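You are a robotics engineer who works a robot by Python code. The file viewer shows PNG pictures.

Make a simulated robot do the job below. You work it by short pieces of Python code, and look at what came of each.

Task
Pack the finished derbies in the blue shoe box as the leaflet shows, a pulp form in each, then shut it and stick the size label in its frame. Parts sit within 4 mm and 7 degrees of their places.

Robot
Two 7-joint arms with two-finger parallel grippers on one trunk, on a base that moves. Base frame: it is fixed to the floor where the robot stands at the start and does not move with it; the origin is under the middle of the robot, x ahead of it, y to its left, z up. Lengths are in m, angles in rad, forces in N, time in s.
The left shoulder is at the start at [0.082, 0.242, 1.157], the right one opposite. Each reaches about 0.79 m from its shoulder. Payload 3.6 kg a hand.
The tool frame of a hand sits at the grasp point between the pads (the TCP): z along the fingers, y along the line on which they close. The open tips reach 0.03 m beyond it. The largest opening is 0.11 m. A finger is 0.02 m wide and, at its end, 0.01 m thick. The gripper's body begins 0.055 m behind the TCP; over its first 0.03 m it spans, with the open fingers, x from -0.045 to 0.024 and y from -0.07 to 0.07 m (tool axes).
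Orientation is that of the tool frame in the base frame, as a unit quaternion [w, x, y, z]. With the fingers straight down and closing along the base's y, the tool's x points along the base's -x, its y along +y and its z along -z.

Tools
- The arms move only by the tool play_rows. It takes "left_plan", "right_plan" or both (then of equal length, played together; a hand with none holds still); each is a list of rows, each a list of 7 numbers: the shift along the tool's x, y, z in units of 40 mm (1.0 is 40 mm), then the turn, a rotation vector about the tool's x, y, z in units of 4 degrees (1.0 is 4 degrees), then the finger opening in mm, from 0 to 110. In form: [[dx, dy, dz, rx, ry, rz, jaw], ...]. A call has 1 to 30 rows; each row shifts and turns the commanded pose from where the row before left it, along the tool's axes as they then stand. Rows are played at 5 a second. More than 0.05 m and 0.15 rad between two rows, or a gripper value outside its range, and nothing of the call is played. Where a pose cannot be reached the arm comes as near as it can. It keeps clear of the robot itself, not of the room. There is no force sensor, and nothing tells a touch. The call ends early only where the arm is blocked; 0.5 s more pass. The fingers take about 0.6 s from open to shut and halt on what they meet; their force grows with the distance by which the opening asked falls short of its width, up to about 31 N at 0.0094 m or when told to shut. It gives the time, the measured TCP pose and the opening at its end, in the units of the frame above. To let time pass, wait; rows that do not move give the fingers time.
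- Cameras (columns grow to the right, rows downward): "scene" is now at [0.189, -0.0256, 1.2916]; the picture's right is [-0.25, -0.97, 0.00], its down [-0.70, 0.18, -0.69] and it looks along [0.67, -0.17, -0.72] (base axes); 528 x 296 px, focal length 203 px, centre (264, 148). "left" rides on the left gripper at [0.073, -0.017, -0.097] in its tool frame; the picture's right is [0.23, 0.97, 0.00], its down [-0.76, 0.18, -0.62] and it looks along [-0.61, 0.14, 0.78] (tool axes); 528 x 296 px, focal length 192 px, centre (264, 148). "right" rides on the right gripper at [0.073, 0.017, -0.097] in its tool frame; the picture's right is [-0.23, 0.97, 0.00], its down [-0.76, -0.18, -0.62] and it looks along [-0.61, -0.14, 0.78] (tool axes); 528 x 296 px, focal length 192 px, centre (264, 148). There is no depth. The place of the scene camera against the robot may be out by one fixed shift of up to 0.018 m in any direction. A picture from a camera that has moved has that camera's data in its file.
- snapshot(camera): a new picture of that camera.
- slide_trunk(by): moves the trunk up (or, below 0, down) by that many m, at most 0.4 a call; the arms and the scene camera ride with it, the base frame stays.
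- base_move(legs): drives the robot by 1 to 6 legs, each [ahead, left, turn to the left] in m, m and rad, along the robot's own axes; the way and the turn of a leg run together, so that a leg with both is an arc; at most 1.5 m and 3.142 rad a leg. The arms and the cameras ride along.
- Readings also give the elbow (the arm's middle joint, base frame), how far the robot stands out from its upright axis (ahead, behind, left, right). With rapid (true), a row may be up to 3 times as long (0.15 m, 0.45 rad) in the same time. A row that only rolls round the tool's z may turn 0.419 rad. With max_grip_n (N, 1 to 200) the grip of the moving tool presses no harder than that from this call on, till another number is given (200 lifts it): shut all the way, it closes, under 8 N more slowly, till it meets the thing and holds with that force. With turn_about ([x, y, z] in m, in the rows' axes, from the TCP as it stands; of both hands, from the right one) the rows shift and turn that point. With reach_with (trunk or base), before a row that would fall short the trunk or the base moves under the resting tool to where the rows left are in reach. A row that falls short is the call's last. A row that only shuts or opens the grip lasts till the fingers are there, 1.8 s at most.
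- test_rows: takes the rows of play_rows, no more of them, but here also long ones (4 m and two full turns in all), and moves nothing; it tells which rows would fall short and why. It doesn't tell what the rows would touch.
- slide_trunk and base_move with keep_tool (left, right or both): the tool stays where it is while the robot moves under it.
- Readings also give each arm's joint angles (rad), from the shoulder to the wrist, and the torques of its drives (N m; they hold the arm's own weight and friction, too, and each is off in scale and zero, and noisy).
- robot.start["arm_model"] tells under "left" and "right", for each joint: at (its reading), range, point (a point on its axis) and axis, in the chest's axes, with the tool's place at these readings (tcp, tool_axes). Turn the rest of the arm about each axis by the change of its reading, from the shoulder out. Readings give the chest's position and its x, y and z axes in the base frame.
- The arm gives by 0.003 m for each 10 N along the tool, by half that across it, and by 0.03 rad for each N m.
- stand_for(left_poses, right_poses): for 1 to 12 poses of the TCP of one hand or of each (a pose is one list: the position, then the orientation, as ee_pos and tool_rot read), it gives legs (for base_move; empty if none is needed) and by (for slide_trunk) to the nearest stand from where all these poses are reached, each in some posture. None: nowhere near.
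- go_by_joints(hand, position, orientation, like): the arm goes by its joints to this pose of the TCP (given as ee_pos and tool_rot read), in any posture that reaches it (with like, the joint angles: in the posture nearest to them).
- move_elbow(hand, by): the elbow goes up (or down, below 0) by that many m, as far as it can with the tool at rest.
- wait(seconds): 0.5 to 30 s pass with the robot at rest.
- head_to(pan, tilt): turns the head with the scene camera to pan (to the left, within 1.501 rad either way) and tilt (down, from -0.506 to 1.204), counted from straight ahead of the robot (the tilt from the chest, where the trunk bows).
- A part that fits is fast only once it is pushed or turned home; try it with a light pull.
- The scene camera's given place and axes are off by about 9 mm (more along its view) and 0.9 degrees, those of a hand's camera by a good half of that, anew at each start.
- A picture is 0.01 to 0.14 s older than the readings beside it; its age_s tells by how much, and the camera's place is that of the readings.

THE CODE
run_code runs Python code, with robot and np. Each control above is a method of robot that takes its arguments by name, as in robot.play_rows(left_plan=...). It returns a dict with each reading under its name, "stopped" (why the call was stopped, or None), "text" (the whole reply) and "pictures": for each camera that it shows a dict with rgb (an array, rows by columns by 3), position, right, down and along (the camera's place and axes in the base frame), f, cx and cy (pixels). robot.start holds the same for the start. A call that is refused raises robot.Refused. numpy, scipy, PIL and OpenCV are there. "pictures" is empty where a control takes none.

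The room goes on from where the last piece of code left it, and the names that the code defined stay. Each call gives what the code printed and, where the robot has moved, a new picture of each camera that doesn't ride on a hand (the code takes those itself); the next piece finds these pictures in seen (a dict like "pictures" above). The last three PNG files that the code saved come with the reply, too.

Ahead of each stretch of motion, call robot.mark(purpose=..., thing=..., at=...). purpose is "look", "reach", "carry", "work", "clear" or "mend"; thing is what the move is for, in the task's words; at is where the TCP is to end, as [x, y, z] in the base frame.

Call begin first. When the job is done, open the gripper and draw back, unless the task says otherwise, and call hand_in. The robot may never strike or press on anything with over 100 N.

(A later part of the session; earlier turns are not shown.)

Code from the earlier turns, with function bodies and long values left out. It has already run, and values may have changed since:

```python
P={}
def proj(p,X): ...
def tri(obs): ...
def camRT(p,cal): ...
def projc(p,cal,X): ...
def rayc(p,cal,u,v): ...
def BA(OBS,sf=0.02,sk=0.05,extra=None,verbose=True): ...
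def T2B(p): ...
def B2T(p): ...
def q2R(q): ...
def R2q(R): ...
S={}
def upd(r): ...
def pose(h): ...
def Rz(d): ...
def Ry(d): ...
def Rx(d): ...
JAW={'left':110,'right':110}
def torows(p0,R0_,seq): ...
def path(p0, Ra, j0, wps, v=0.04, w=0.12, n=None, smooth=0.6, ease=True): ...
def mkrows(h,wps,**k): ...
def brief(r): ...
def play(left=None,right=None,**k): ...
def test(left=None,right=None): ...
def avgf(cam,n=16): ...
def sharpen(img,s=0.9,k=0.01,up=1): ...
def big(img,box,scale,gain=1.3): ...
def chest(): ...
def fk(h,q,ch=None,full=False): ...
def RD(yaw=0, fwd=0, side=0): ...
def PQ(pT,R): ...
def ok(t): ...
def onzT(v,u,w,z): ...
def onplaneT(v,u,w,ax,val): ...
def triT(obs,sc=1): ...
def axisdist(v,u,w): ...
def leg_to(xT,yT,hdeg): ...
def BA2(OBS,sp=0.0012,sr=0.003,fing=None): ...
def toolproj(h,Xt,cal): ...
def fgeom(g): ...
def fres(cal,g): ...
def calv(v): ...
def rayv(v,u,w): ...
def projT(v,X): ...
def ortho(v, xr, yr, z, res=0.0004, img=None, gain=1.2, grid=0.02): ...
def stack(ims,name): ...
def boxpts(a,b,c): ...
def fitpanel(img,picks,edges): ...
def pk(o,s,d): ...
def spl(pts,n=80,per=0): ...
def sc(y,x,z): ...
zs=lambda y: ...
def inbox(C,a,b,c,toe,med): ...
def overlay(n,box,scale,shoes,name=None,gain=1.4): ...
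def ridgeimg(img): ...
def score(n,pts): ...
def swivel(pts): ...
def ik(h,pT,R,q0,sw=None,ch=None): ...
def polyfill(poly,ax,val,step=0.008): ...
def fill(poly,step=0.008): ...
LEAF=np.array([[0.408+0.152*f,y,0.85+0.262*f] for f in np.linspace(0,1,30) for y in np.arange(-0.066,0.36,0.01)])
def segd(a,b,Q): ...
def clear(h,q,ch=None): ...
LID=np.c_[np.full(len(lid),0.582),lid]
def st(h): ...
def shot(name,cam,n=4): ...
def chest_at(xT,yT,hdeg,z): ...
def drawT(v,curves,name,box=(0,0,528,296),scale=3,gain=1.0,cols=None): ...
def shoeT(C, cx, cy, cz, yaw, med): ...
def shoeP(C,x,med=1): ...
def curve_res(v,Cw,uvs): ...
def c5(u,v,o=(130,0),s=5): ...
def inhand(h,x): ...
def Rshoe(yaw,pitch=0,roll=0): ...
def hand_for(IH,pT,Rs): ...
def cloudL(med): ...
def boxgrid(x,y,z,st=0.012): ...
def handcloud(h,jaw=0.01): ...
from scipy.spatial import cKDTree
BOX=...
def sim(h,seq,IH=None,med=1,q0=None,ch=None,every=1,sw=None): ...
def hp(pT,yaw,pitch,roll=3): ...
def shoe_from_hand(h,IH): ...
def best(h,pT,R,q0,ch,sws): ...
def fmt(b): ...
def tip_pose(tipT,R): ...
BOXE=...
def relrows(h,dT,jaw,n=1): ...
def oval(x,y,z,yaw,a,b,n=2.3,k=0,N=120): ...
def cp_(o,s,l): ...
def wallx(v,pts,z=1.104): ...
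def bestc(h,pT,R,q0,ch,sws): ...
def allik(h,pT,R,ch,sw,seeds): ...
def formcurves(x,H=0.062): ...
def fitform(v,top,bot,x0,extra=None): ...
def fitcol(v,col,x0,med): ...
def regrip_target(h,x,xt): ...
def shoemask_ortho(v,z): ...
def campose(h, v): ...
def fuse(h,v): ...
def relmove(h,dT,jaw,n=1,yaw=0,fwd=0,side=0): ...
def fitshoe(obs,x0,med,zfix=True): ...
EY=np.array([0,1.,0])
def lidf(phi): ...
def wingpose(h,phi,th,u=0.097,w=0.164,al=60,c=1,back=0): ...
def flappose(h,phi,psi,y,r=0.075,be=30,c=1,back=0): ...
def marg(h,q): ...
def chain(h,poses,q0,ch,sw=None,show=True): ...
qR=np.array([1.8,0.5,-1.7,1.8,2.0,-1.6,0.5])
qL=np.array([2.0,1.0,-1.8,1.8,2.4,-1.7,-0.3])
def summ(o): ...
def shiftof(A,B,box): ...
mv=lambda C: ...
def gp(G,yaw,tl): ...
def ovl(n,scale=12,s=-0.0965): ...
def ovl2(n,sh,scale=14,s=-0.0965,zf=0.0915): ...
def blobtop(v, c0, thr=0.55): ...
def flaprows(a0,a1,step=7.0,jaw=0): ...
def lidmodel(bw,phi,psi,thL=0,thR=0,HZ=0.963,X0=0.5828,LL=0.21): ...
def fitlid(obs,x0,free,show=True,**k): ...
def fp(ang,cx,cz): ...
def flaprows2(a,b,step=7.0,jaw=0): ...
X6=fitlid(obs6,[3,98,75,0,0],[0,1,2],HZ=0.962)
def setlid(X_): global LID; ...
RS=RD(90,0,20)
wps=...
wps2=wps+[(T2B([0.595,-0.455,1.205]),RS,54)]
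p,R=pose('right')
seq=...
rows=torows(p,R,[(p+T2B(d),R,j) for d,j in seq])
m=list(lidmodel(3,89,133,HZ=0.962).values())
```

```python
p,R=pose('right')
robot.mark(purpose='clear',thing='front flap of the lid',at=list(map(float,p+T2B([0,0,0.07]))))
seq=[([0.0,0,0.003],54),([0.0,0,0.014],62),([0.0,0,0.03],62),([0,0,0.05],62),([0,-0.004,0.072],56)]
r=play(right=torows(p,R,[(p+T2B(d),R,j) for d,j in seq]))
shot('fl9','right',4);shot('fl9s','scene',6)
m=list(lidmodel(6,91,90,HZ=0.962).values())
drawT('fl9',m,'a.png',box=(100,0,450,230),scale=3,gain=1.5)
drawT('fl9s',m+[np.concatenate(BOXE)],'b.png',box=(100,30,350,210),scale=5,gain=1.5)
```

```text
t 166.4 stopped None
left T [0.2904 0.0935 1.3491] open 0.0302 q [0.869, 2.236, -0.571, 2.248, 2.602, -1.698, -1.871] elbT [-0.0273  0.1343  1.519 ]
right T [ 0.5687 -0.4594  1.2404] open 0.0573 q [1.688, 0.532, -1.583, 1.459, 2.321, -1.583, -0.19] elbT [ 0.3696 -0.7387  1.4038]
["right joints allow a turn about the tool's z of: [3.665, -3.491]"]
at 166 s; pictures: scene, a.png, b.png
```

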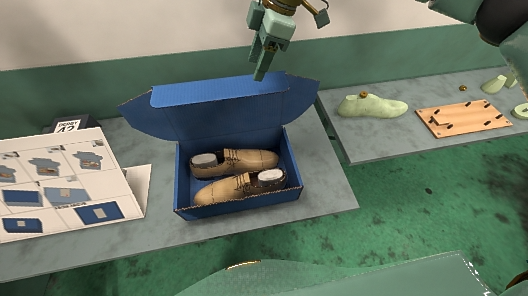

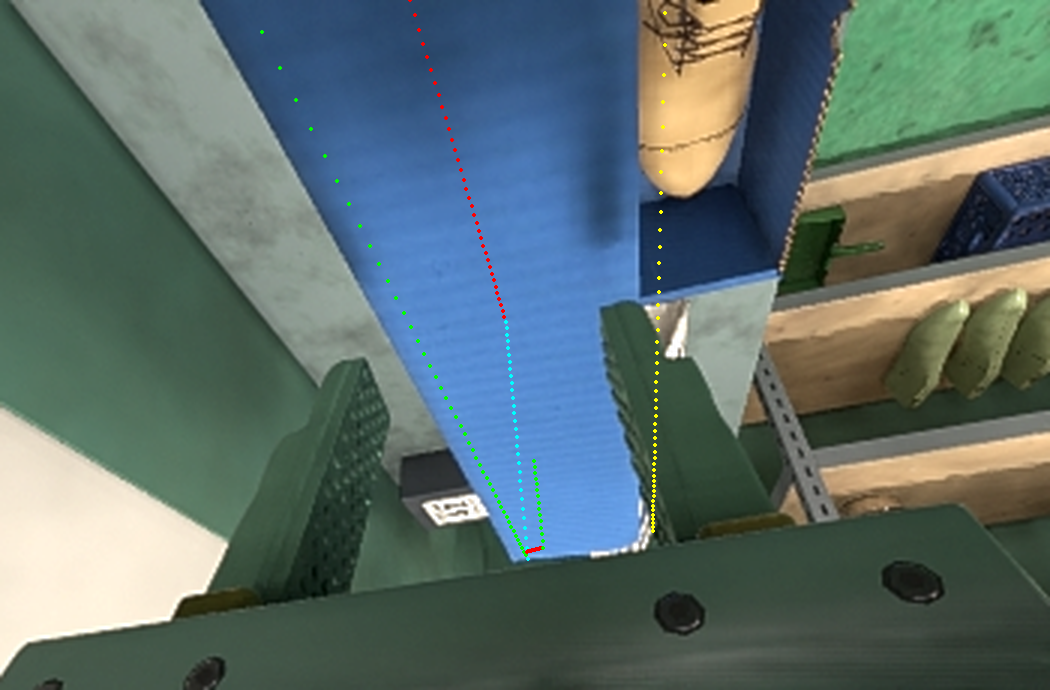

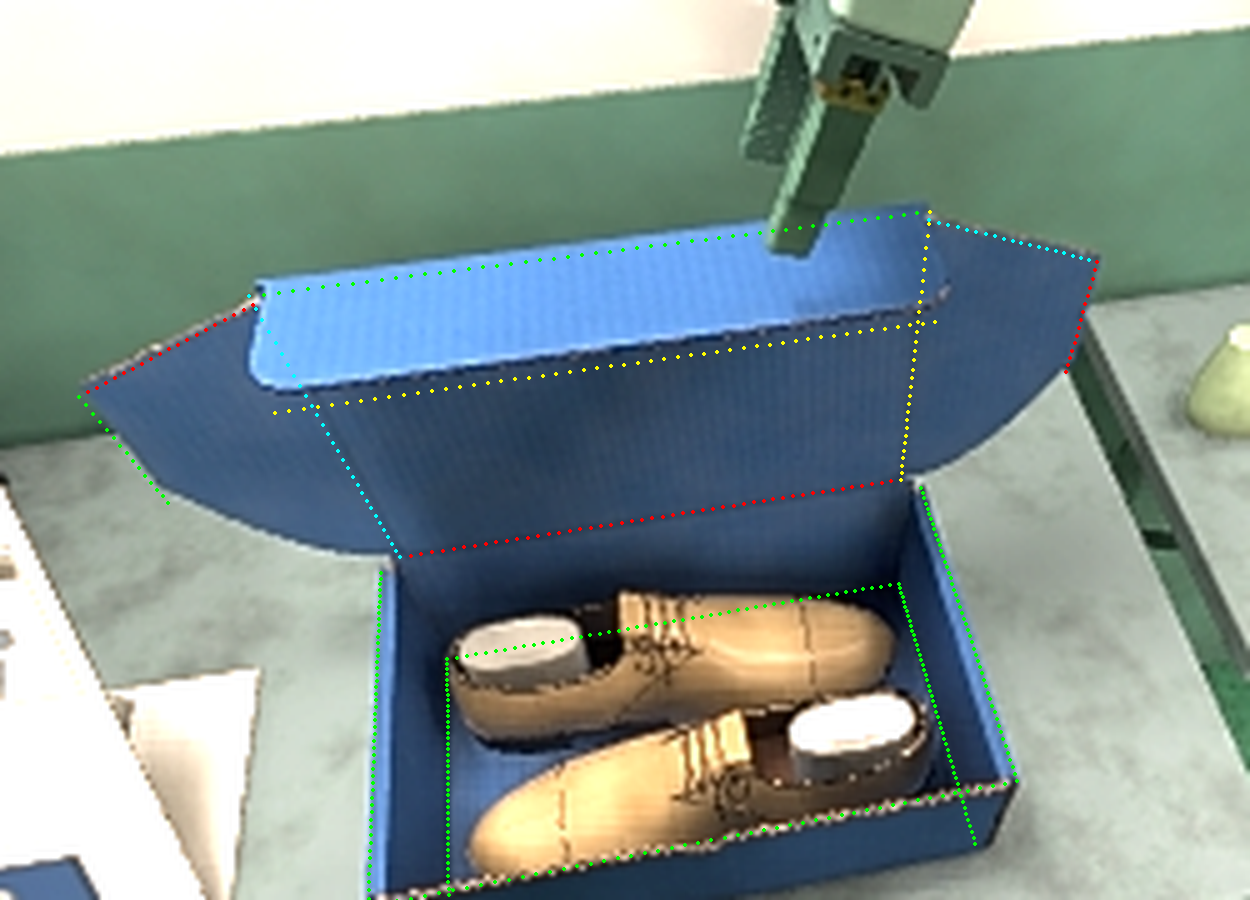

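```python
o1=(100,0);o2=(100,30)
obs9=[('fl9','edge',cp_(o1,3,[(637,5),(637,150),(637,290)])),('fl9s','edge',cp_(o2,5,[(300,391),(600,351),(900,310)])),('fl9s','topl',cp_(o2,5,[(240,304),(90,384)])),('fl9s','topr',cp_(o2,5,[(945,220),(1090,257)])),('fl9s','hinge',cp_(o2,5,[(392,555),(915,476)])),('fl9s','crease',cp_(o2,5,[(270,284),(600,245),(920,206)]))]
X9=fitlid(obs9,[6,91,85,0,0],[0,1,2],HZ=0.963,LL=0.213)
HB=np.array([0.5945,0,0.9622]);PH0=90.5
def flapcloud(phi,psi):
    d,n=lidf(phi);f_=d*np.cos(np.radians(psi))+n*np.sin(np.radians(psi))
    return np.array([HB+0.213*d+r_*f_+y_*EY for r_ in np.linspace(0,0.08,17) for y_ in np.linspace(-0.21,-0.528,64)])
seqW=[(PH0,0,55)]+[(PH0,t,55) for t in (20,40,60,80,100,112)]+[(85,100,57),(75,96,61),(65,96,64),(55,95,67),(48,95,68)]
for h,q0,sw in [('right',qR,-75),('left',qL,75)]:
    print(h);q=q0
    for i,(ph,th,al) in enumerate(seqW):
        p_,R_=wingpose(h,ph,th,u=0.094,w=0.162,al=al,c=-1);q,e=ik(h,p_,R_,q,sw if i==0 else None,None)
        Hc=B2T(handcloud(h,0.004)@R_.T+T2B(p_))
        print(ph,th,p_.round(3),q.round(2),'e%.1f sw%d flap %.3f leaf %.3f box %.3f'%(e,swivel(fk(h,q,None,True)[2]),cKDTree(flapcloud(ph,85)).query(Hc)[0].min(),cKDTree(LEAF).query(Hc)[0].min(),cKDTree(BOX).query(Hc)[0].min()),'wrist',B2T(T2B(p_)-0.19*R_[:,2]).round(2))
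```

```text
bw,phi,psi,thL,thR [ 6.1 92.7 91.9  0.   0. ] [ 0.3 -0.4 -1.  -0.3 -0.1 -0.2 -0.3 -0.2  0.7  0.7 -1.5 -2.9  1.2  1.5  1.5  0.   0.   0.1]
right
90.5 0 [ 0.596 -0.629  1.124] [ 1.56  0.79 -1.86  1.16  2.69 -1.33 -1.08] e0.0 sw-75 flap 0.098 leaf 0.538 box 0.150 wrist [ 0.6  -0.74  1.28]
90.5 20 [ 0.564 -0.623  1.124] [ 1.66  0.98 -1.98  1.57  2.36 -0.9  -0.7 ] e0.0 sw-73 flap 0.075 leaf 0.529 box 0.146 wrist [ 0.53 -0.73  1.28]
90.5 40 [ 0.535 -0.607  1.125] [ 1.72  1.07 -2.05  1.89  1.75 -0.69  0.08] e0.0 sw-73 flap 0.048 leaf 0.514 box 0.139 wrist [ 0.47 -0.69  1.28]
90.5 60 [ 0.515 -0.582  1.125] [ 1.6   1.06 -1.92  2.11  1.2  -0.92  1.03] e0.0 sw-78 flap 0.028 leaf 0.482 box 0.133 wrist [ 0.42 -0.64  1.28]
90.5 80 [ 0.503 -0.551  1.125] [ 1.55  0.9  -1.88  2.2   1.1  -1.32  1.75] e0.0 sw-80 flap 0.018 leaf 0.444 box 0.132 wrist [ 0.4  -0.57  1.28]
90.5 100 [ 0.503 -0.519  1.125] [ 1.58  0.66 -1.91  2.14  1.27 -1.69  2.34] e0.0 sw-79 flap 0.014 leaf 0.403 box 0.132 wrist [ 0.4  -0.5   1.28]
90.5 112 [ 0.509 -0.5    1.125] [ 1.61  0.5  -1.93  2.04  1.44 -1.83  2.63] e0.0 sw-77 flap 0.002 leaf 0.372 box 0.134 wrist [ 0.41 -0.46  1.28]
85 100 [ 0.488 -0.519  1.116] [ 1.58  0.65 -1.98  2.21  1.17 -1.72  2.47] e0.0 sw-78 flap 0.012 leaf 0.405 box 0.123 wrist [ 0.37 -0.5   1.27]
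75 96 [ 0.462 -0.525  1.094] [ 1.49  0.69 -2.06  2.31  0.92 -1.78  2.55] e0.0 sw-78 flap 0.013 leaf 0.419 box 0.103 wrist [ 0.33 -0.52  1.23]
65 96 [ 0.441 -0.525  1.07 ] [ 1.35  0.67 -2.12  2.32  0.71 -1.93  2.71] e0.0 sw-80 flap 0.010 leaf 0.421 box 0.079 wrist [ 0.29 -0.52  1.19]
55 95 [ 0.425 -0.527  1.041] [ 1.22  0.65 -2.2   2.27  0.49 -2.04  2.82] e0.0 sw-81 flap 0.008 leaf 0.423 box 0.053 wrist [ 0.26 -0.52  1.14]
48 95 [ 0.417 -0.527  1.02 ] [ 1.11  0.61 -2.23  2.18  0.36 -2.12  2.91] e0.0 sw-83 flap 0.007 leaf 0.421 box 0.034 wrist [ 0.25 -0.52  1.1 ]
left
90.5 0 [ 0.596 -0.109  1.124] [ 1.56  0.78 -1.87  1.18  2.68 -1.3  -1.06] e0.0 sw75 flap 0.098 leaf 0.027 box 0.150 wrist [ 0.6  -0.    1.28]
90.5 20 [ 0.564 -0.115  1.124] [ 1.67  0.96 -2.    1.59  2.34 -0.88 -0.67] e0.0 sw72 flap 0.082 leaf 0.036 box 0.146 wrist [ 0.53 -0.01  1.28]
90.5 40 [ 0.535 -0.131  1.125] [ 1.71  1.04 -2.05  1.9   1.7  -0.69  0.15] e0.0 sw73 flap 0.058 leaf 0.044 box 0.139 wrist [ 0.47 -0.05  1.28]
90.5 60 [ 0.515 -0.156  1.125] [ 1.6   1.03 -1.92  2.11  1.18 -0.94  1.08] e0.0 sw78 flap 0.032 leaf 0.075 box 0.133 wrist [ 0.42 -0.1   1.28]
90.5 80 [ 0.503 -0.187  1.125] [ 1.56  0.86 -1.88  2.19  1.1  -1.35  1.79] e0.0 sw80 flap 0.019 leaf 0.111 box 0.132 wrist [ 0.4  -0.17  1.28]
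90.5 100 [ 0.503 -0.219  1.125] [ 1.59  0.61 -1.91  2.13  1.29 -1.7   2.37] e0.0 sw79 flap 0.014 leaf 0.140 box 0.132 wrist [ 0.4  -0.24  1.28]
90.5 112 [ 0.509 -0.238  1.125] [ 1.62  0.46 -1.93  2.02  1.46 -1.83  2.65] e0.0 sw77 flap 0.002 leaf 0.154 box 0.134 wrist [ 0.41 -0.28  1.28]
85 100 [ 0.488 -0.219  1.116] [ 1.59  0.6  -1.98  2.19  1.19 -1.73  2.5 ] e0.0 sw77 flap 0.012 leaf 0.142 box 0.123 wrist [ 0.37 -0.24  1.27]
75 96 [ 0.462 -0.213  1.094] [ 1.5   0.64 -2.06  2.29  0.95 -1.8   2.59] e0.0 sw78 flap 0.013 leaf 0.140 box 0.103 wrist [ 0.33 -0.22  1.23]
65 96 [ 0.441 -0.213  1.07 ] [ 1.36  0.62 -2.13  2.31  0.75 -1.97  2.75] e0.0 sw80 flap 0.010 leaf 0.142 box 0.079 wrist [ 0.29 -0.22  1.19]
55 95 [ 0.425 -0.211  1.041] [ 1.23  0.59 -2.2   2.25  0.55 -2.08  2.87] e0.0 sw82 flap 0.008 leaf 0.141 box 0.053 wrist [ 0.26 -0.22  1.14]
48 95 [ 0.417 -0.211  1.02 ] [ 1.13  0.56 -2.24  2.17  0.42 -2.17  2.95] e0.0 sw83 flap 0.007 leaf 0.140 box 0.034 wrist [ 0.25 -0.22  1.1 ]
at 166 s; pictures: none, as the robot has not moved
```

```python
AL=53
WP=lambda h,ph,th,al=AL,back=0:wingpose(h,ph,th,u=0.094,w=0.162,al=al,c=-1,back=back)
p_,R_=WP('left',PH0,0,back=0.125)
ql,e=ik('left',p_,R_,[1.7,0.87,-1.8,1.2,2.7,-1.6,-0.9],82,None);print(ql.round(2),e,p_)
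q0=np.array(S['left_joint angles'])
print(min(B2T(handcloud('left',0.03)@fk('left',q0+(ql-q0)*f_,None,True)[1].T+fk('left',q0+(ql-q0)*f_,None,True)[0])[:,2].min() for f_ in np.linspace(0,1,11)))
robot.mark(purpose='reach',thing='side wings of the lid',at=list(map(float,T2B(WP('left',PH0,0)[0]))))
r=upd(robot.go_by_joints(hand='left',position=list(map(float,T2B(p_))),orientation=list(map(float,R2q(R_))),like=list(map(float,ql))));brief(r)
pl,Rl=WP('left',PH0,0,back=0.05);pr,Rr=WP('right',PH0,0,back=0.05)
JAW['right']=56
wr=[(T2B([0.59,-0.62,1.235]),RD(90,0,33),36),(T2B(WP('right',PH0,0,back=0.095)[0]),Rr,34),(T2B(pr),Rr,34)]
rr=mkrows('right',wr,v=0.04);rl=mkrows('left',[(T2B(pl),Rl,34)],n=len(rr))
t=test(rl,rr)
if ok(t) and not r['stopped']:
    r=play(left=rl,right=rr)
    shot('wl0','left',4);shot('wr0','right',4);shot('w0s','scene',4)
    m=list(lidmodel(6,PH0,87,HZ=0.963,LL=0.213).values())
    drawT('wl0',m,'a.png',scale=2,gain=1.4);drawT('wr0',m,'b.png',scale=2,gain=1.4)
```

```text
[ 1.69  0.88 -1.77  1.07  2.84 -1.69 -0.96] 8.054271603850453e-06 [ 0.5968 -0.0338  1.224 ]
1.1885423248012321
t 169.1 stopped None
left T [ 0.5976 -0.0343  1.2255] open 0.0302 q [1.667, 0.885, -1.7, 1.065, 2.817, -1.723, -0.93] elbT [0.3111 0.1006 1.3879]
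right T [ 0.569  -0.4595  1.2401] open 0.0565 q [1.695, 0.534, -1.581, 1.461, 2.328, -1.59, -0.187] elbT [ 0.3732 -0.7383  1.4021]
9 rows: every row is in reach
t 172.3 stopped None
left T [ 0.5944 -0.0771  1.1615] open 0.0343 q [1.487, 0.855, -1.581, 1.162, 2.634, -1.545, -0.935] elbT [0.3156 0.0948 1.35  ]
right T [ 0.5988 -0.6596  1.1628] open 0.0346 q [1.407, 0.855, -1.422, 1.127, 2.581, -1.642, -0.895] elbT [ 0.3125 -0.8223  1.3354]
["left joints allow a turn about the tool's z of: [2.269, -4.014]", "right joints allow a turn about the tool's z of: [4.014, -2.793]"]
at 172 s; pictures: scene, a.png, b.png
```

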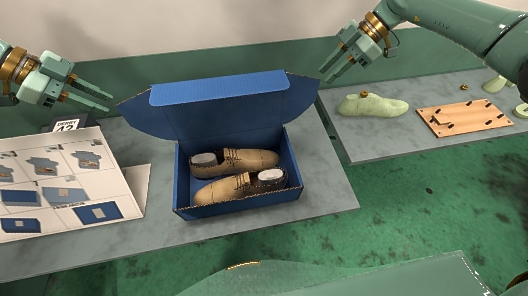

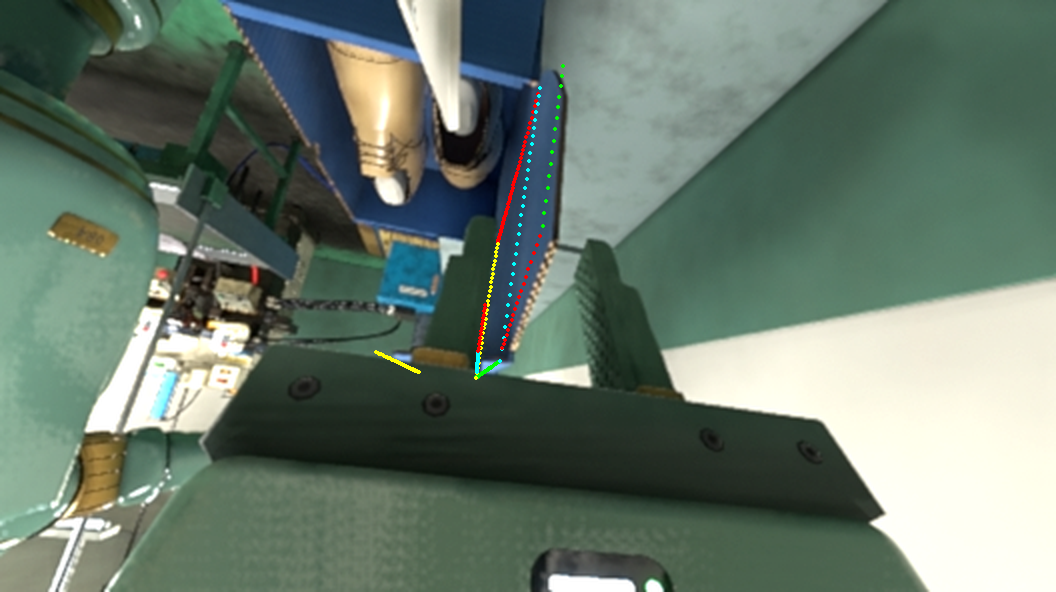

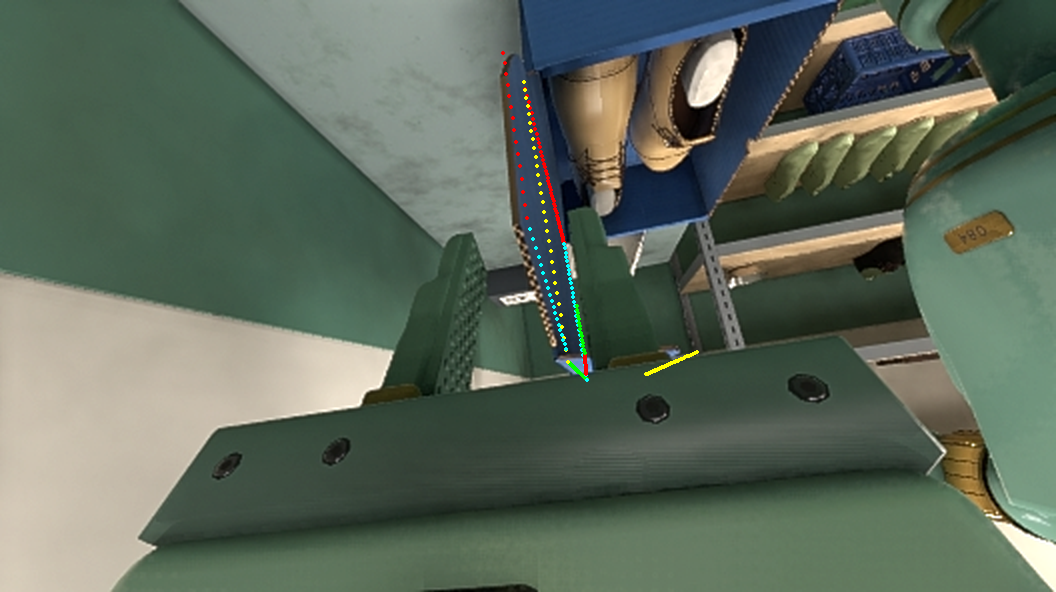

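```python
cl=onplaneT('wl0',553/2,244/2,1,-0.102);cr=onplaneT('wr0',517/2,228/2,1,-0.636)
rl_=onplaneT('wl0',514/2,349/2,1,-0.201);rr_=onplaneT('wr0',554/2,346/2,1,-0.537)
print(cl,cr,rl_,rr_,B2T(campose('left','wl0')[0]),B2T(campose('right','wr0')[0]))
PH0=92.3;TH0=1.0
tg={}
for h,v,c_ in (('left','wl0',cl),('right','wr0',cr)):
    dc=B2T(pose(h)[0])-B2T(campose(h,v)[0])
    p_,R_=WP(h,PH0,TH0);print(h,p_,dc)
    p_[0]=c_[0]+dc[0];tg[h]=(T2B(p_),R_)
rows={h:torows(*pose(h),path(*pose(h),34,[(tg[h][0],tg[h][1],16)],n=4,ease=False))+[[0,0,0,0,0,0,0]] for h in tg}
r=play(left=rows['left'],right=rows['right'],max_grip_n=15)
shot('wl1','left',3);shot('wr1','right',3)
stack([big(P[k]['rgb'].astype(float),(130,0,400,220),3,1.5) for k in ('wl1','wr1')],'a.png')
```

```text
[ 0.6011 -0.102   1.1334] [ 0.6004 -0.636   1.1295] [ 0.6036 -0.201   1.1668] [ 0.603  -0.537   1.1647] [ 0.5955 -0.078   1.1631] [ 0.5982 -0.6583  1.1632]
left [ 0.5994 -0.109   1.1241] [-0.0011  0.0009 -0.0016]
right [ 0.5994 -0.629   1.1241] [ 0.0006 -0.0014 -0.0004]
t 174.8 stopped None
left T [ 0.6001 -0.1094  1.1259] open 0.0033 q [1.415, 0.773, -1.578, 1.124, 2.588, -1.47, -0.929] elbT [0.3296 0.0761 1.3314]
right T [ 0.5995 -0.6285  1.1257] open 0.0031 q [1.339, 0.784, -1.428, 1.107, 2.527, -1.562, -0.888] elbT [ 0.3228 -0.8057  1.3184]
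["left joints allow a turn about the tool's z of: [2.269, -4.014]", "right joints allow a turn about the tool's z of: [4.014, -2.269]"]
at 175 s; pictures: scene, a.png
```

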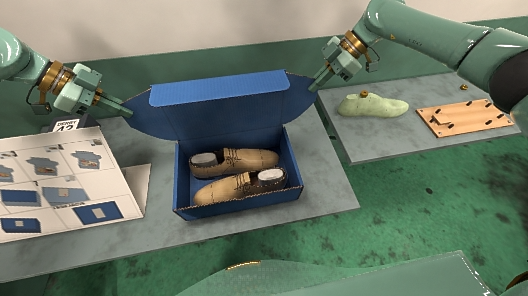

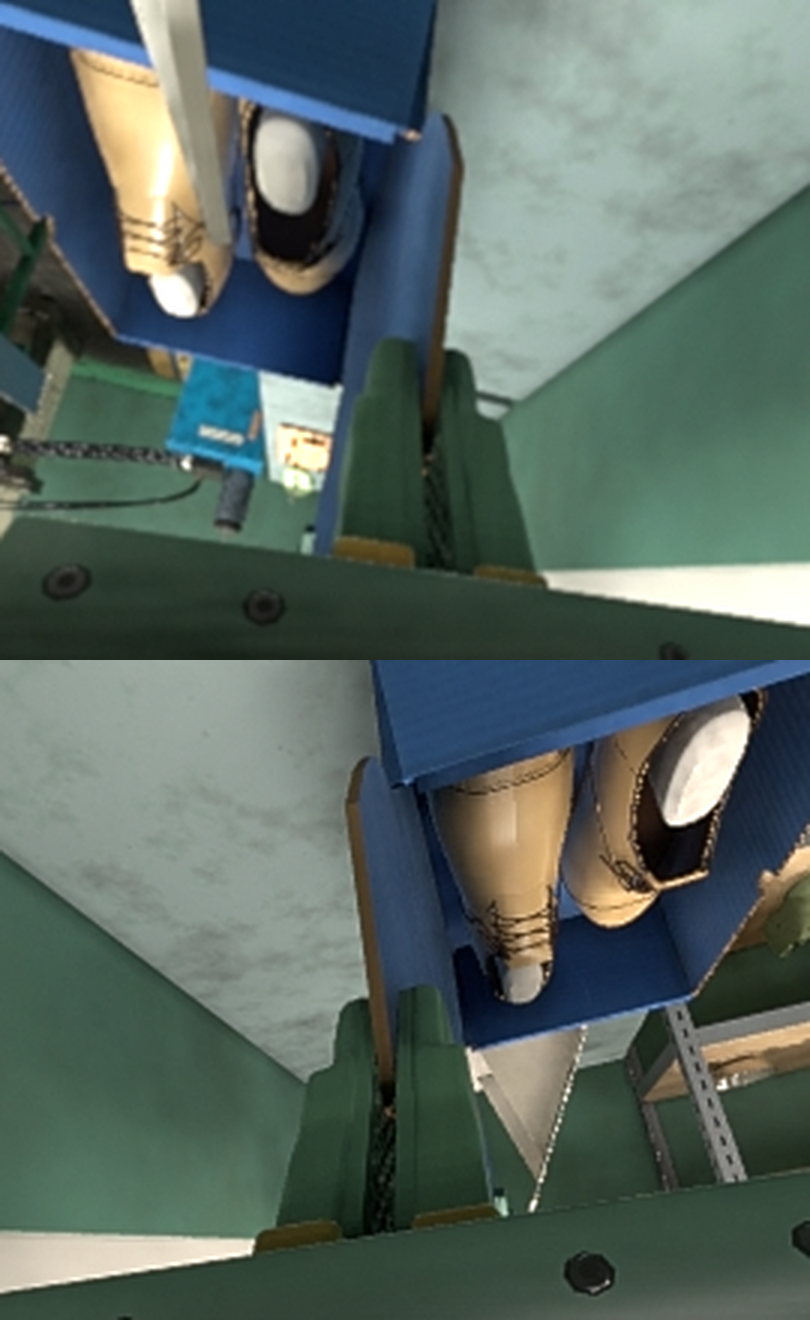

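```python
def wrows(h,states,jaw=0):
    seq=[WP(h,*s_) for s_ in states]
    return torows(T2B(seq[0][0]),seq[0][1],[(T2B(a),b,jaw) for a,b in seq[1:]])
def interp(a,b,n): return [tuple(x) for x in np.linspace(a,b,n+1)]
WA=(PH0,TH0,AL);WB=(91,65,AL);WC=(90,106,AL)
s1=interp(WA,WB,10);s2=interp(WB,WC,7)
t=test(wrows('left',s1+s2[1:]),wrows('right',s1+s2[1:]))
if ok(t):
    robot.mark(purpose='work',thing='side wings of the lid',at=list(map(float,T2B(WP('right',*WC)[0]))))
    r=play(left=wrows('left',s1),right=wrows('right',s1))
    shot('wl2','left',3);shot('wr2','right',3);shot('w2s','scene',4)
    m=list(lidmodel(6,91,87,65,65,HZ=0.963,LL=0.213).values())
    stack([drawT(k,m,None,box=(100,0,430,220),scale=3,gain=1.5) for k in ('wl2','wr2')],'a.png')
    drawT('w2s',m+[np.concatenate(BOXE)],'b.png',box=(100,30,350,230),scale=4,gain=1.5)
    for h in ('left','right'): print(B2T(pose(h)[0])-WP(h,*WB)[0])
```

```text
17 rows: every row is in reach
t 177.4 stopped None
left T [ 0.5129 -0.1648  1.1284] open 0.0033 q [1.491, 1.019, -1.782, 2.152, 1.131, -1.066, 1.244] elbT [0.2754 0.1279 1.3532]
right T [ 0.5126 -0.5749  1.128 ] open 0.0031 q [1.326, 1.073, -1.588, 2.152, 1.176, -1.114, 1.134] elbT [ 0.258  -0.8648  1.332 ]
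["left joints allow a turn about the tool's z of: [4.712, -1.745]", "right joints allow a turn about the tool's z of: [1.92, -4.538]"]
[ 0.0008 -0.0016  0.0027]
[ 0.0004 -0.0002  0.0023]
at 177 s; pictures: scene, a.png, b.png
```

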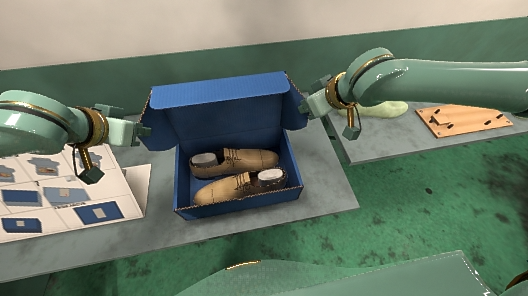

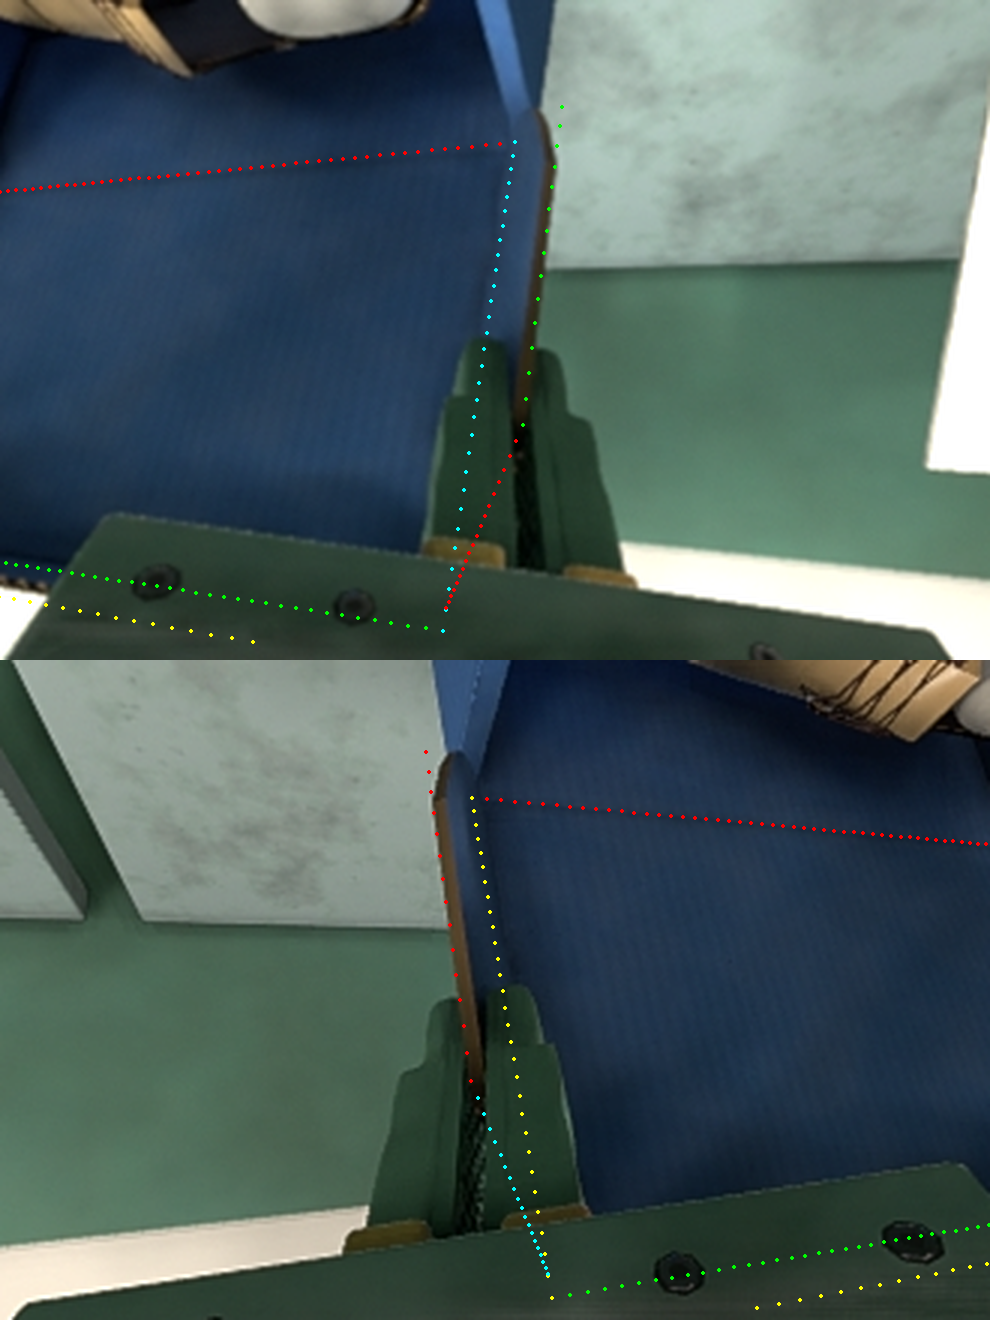

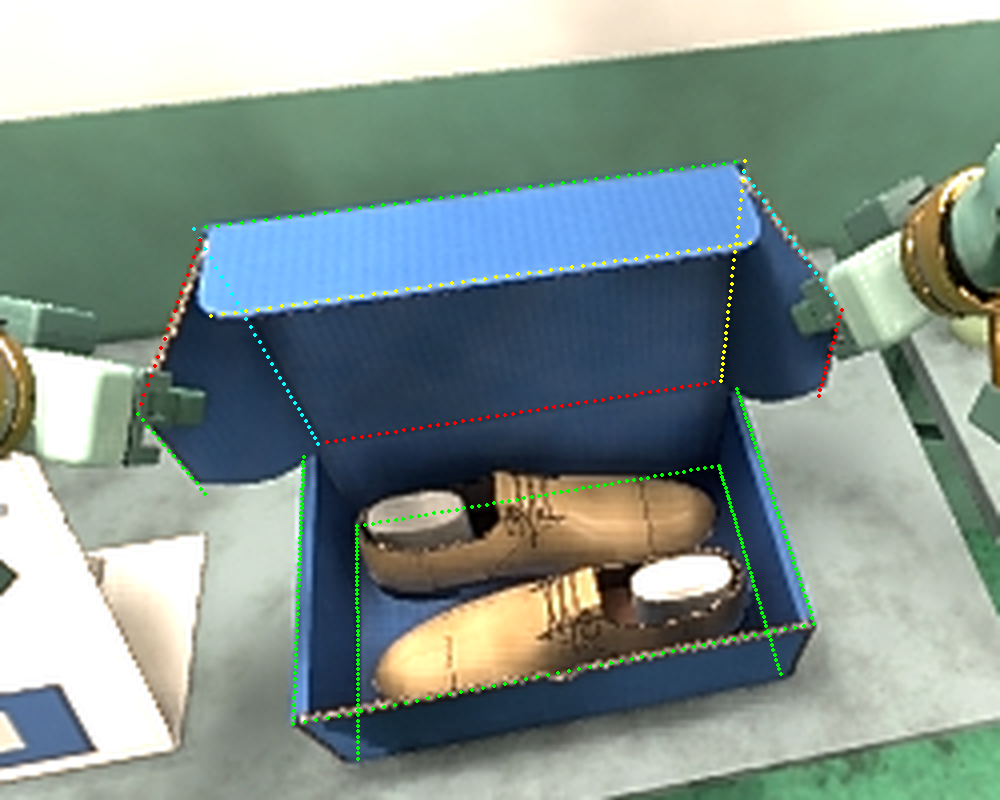

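```python
WD=(84,100,AL+2);WE=(70,96.5,AL+8)
s3=[WC]+interp(WC,WD,2)[1:]+interp(WD,WE,4)[1:]
r=play(left=wrows('left',s2),right=wrows('right',s2))
shot('w3s','scene',4)
if not r['stopped']:
    robot.mark(purpose='work',thing='lid of the shoe box',at=list(map(float,T2B(WP('right',48,95,66)[0]))))
    r=play(left=wrows('left',s3),right=wrows('right',s3))
    shot('wl4','left',3);shot('wr4','right',3);shot('w4s','scene',4)
    m=list(lidmodel(6,70,87,96.5,96.5,HZ=0.963,LL=0.213).values())
    stack([drawT(k,m,None,box=(100,0,430,220),scale=3,gain=1.5) for k in ('wl4','wr4')],'a.png')
    stack([drawT('w3s',list(lidmodel(6,90,87,106,106,HZ=0.963,LL=0.213).values()),None,box=(100,50,350,230),scale=4,gain=1.5),drawT('w4s',m+[np.concatenate(BOXE)],None,box=(100,50,350,230),scale=4,gain=1.5)],'b.png')
    for h in ('left','right'): print(B2T(pose(h)[0])-WP(h,*WE)[0])
```

```text
t 179.2 stopped None
left T [ 0.505  -0.2308  1.1275] open 0.0033 q [1.508, 0.555, -1.806, 2.098, 1.358, -1.915, 2.534] elbT [0.3659 0.0177 1.3471]
right T [ 0.5029 -0.5082  1.1284] open 0.0031 q [1.358, 0.62, -1.641, 2.128, 1.337, -2.025, 2.47] elbT [ 0.3528 -0.7624  1.3091]
["left joints allow a turn about the tool's z of: [5.76, -0.524]", "right joints allow a turn about the tool's z of: [0.524, -5.585]"]
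t 180.9 stopped None
left T [ 0.4524 -0.2156  1.0865] open 0.0034 q [1.323, 0.66, -1.967, 2.32, 0.834, -1.979, 2.634] elbT [0.338  0.0512 1.2944]
right T [ 0.4511 -0.522   1.0872] open 0.0032 q [1.161, 0.754, -1.799, 2.342, 0.757, -1.969, 2.48] elbT [ 0.3108 -0.7966  1.2637]
["left joints allow a turn about the tool's z of: [6.109, -2.094]", "right joints allow a turn about the tool's z of: [2.094, -6.109]"]
[ 0.0011 -0.002   0.004 ]
[-0.0002  0.0023  0.0047]
at 181 s; pictures: scene, a.png, b.png
```

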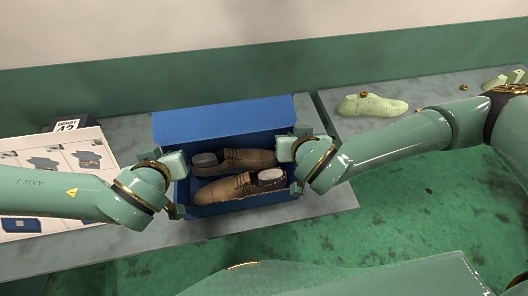

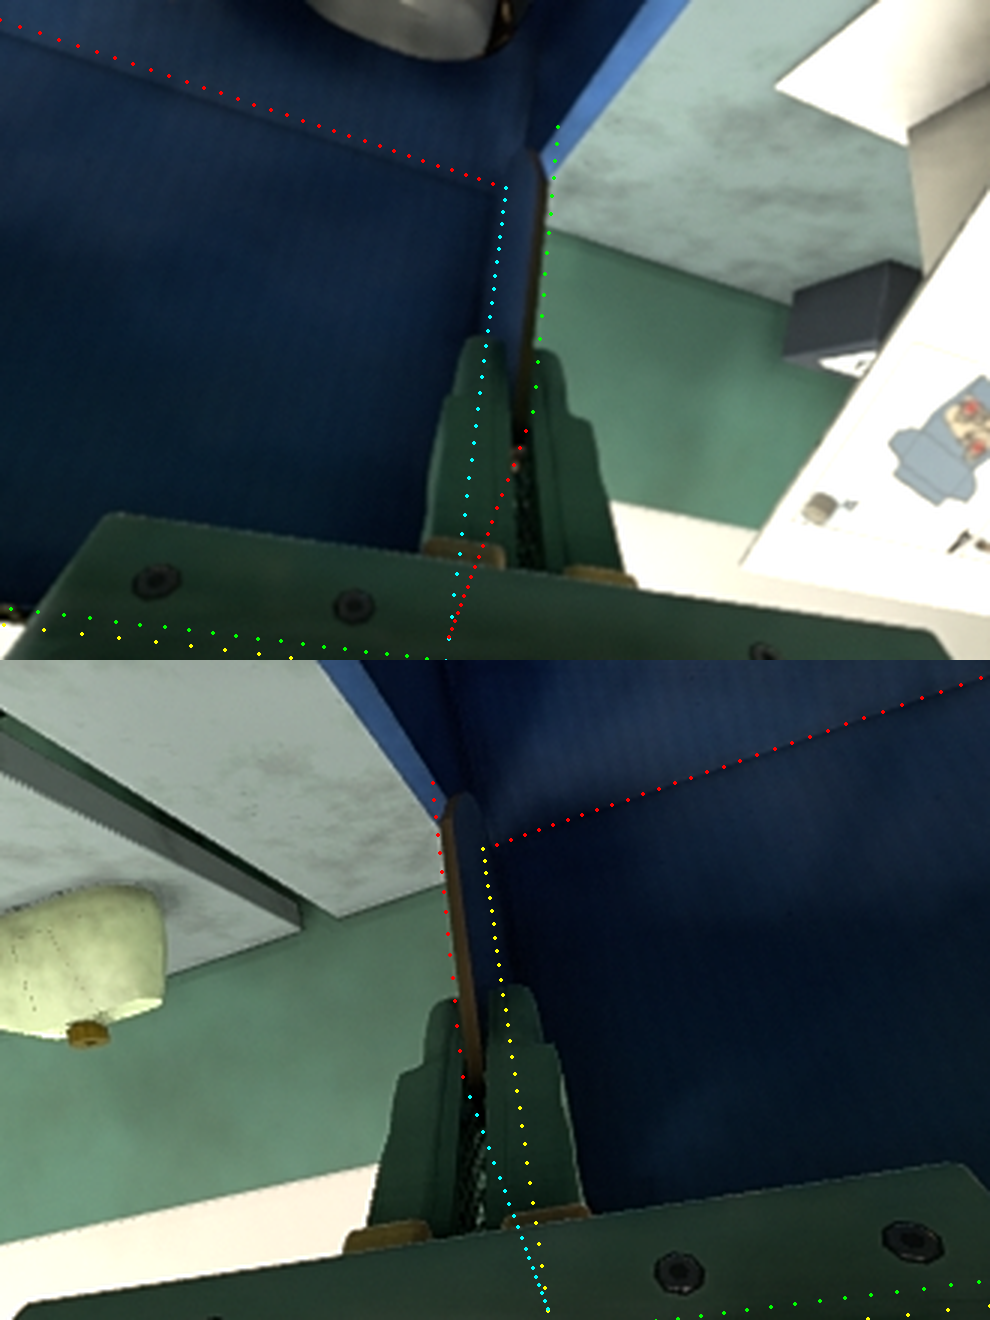

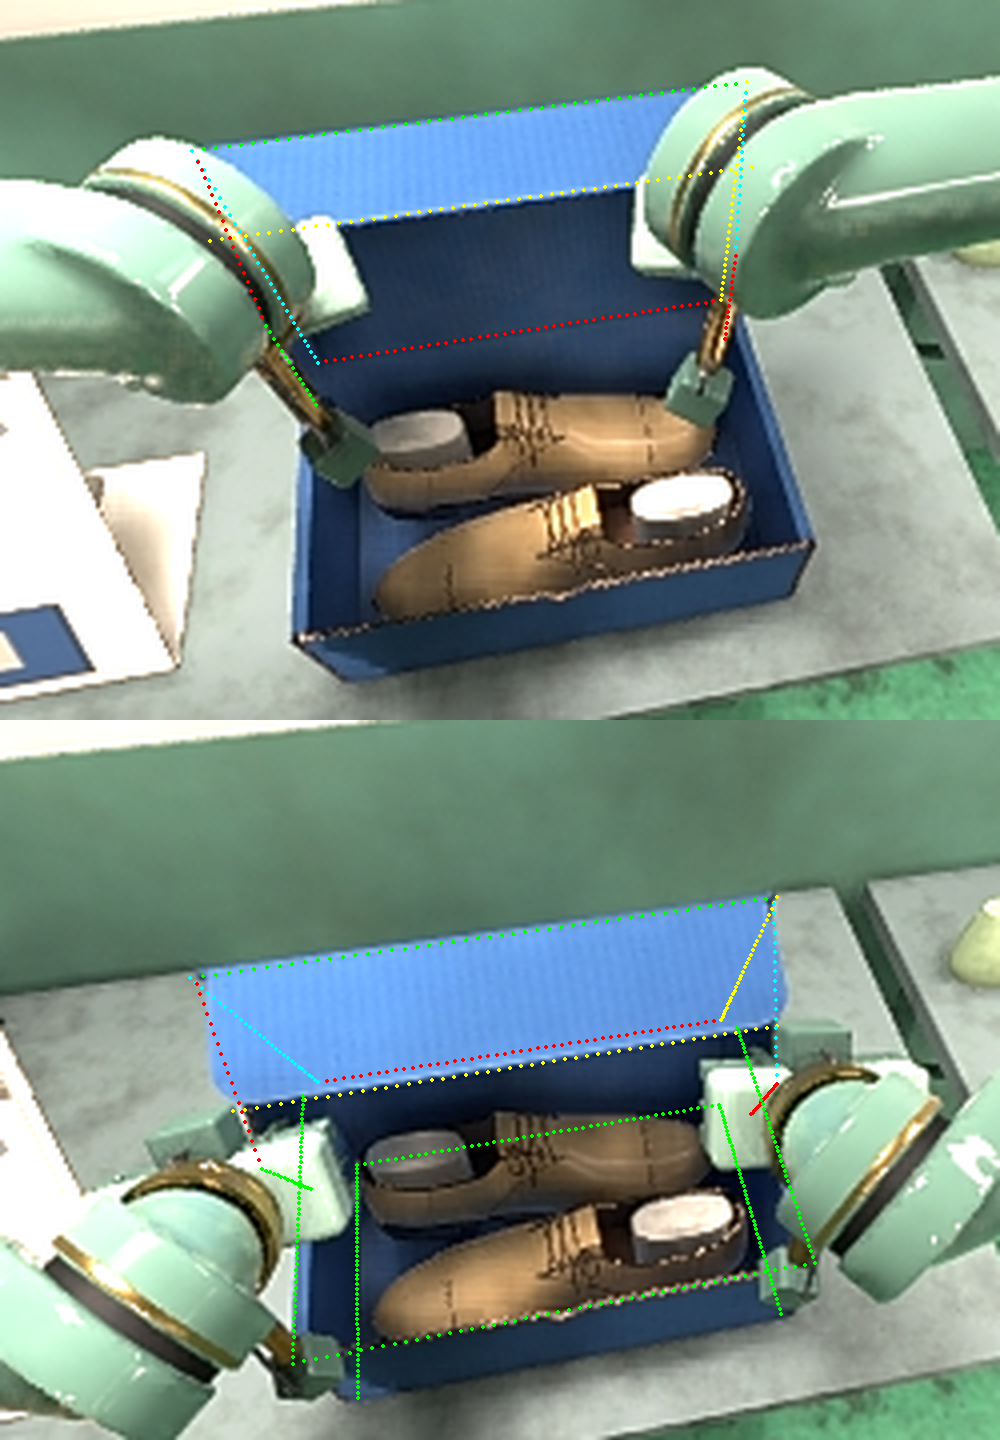

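```python
WF=(48,94.5,AL+14)
s4=interp(WE,WF,6)
t=test(wrows('left',s4),wrows('right',s4))
if ok(t):
    r=play(left=wrows('left',s4),right=wrows('right',s4))
    shot('wl5','left',3);shot('wr5','right',3);shot('w5s','scene',6)
    m=list(lidmodel(6,49,86,95,95,HZ=0.963,LL=0.213).values())
    stack([drawT(k,m,None,box=(60,0,470,220),scale=3,gain=1.8) for k in ('wl5','wr5')],'a.png')
    drawT('w5s',m+[np.concatenate(BOXE)],'b.png',box=(100,60,370,260),scale=4,gain=1.5)
    for h in ('left','right'): print(B2T(pose(h)[0])-WP(h,*WF)[0],S[h+'_joint torques'])
```

```text
6 rows: every row is in reach
t 182.7 stopped None
left T [ 0.4165 -0.2126  1.022 ] open 0.0033 q [0.948, 0.646, -2.03, 2.175, 0.241, -2.093, 2.724] elbT [0.2946 0.0432 1.2067]
right T [ 0.4158 -0.5264  1.0236] open 0.0031 q [0.92, 0.71, -2.004, 2.197, 0.169, -2.028, 2.66] elbT [ 0.2803 -0.7861  1.2077]
["left joints allow a turn about the tool's z of: [6.283, -2.269]", "right joints allow a turn about the tool's z of: [2.269, -6.283]"]
[ 0.     -0.0022  0.0021] [7.95, 2.13, 2.88, 4.39, 0.15, 0.2, 0.01]
[-0.0007  0.0012  0.0037] [8.52, 2.55, 3.01, 3.8, 0.0, 0.06, 0.17]
at 183 s; pictures: scene, a.png, b.png
```

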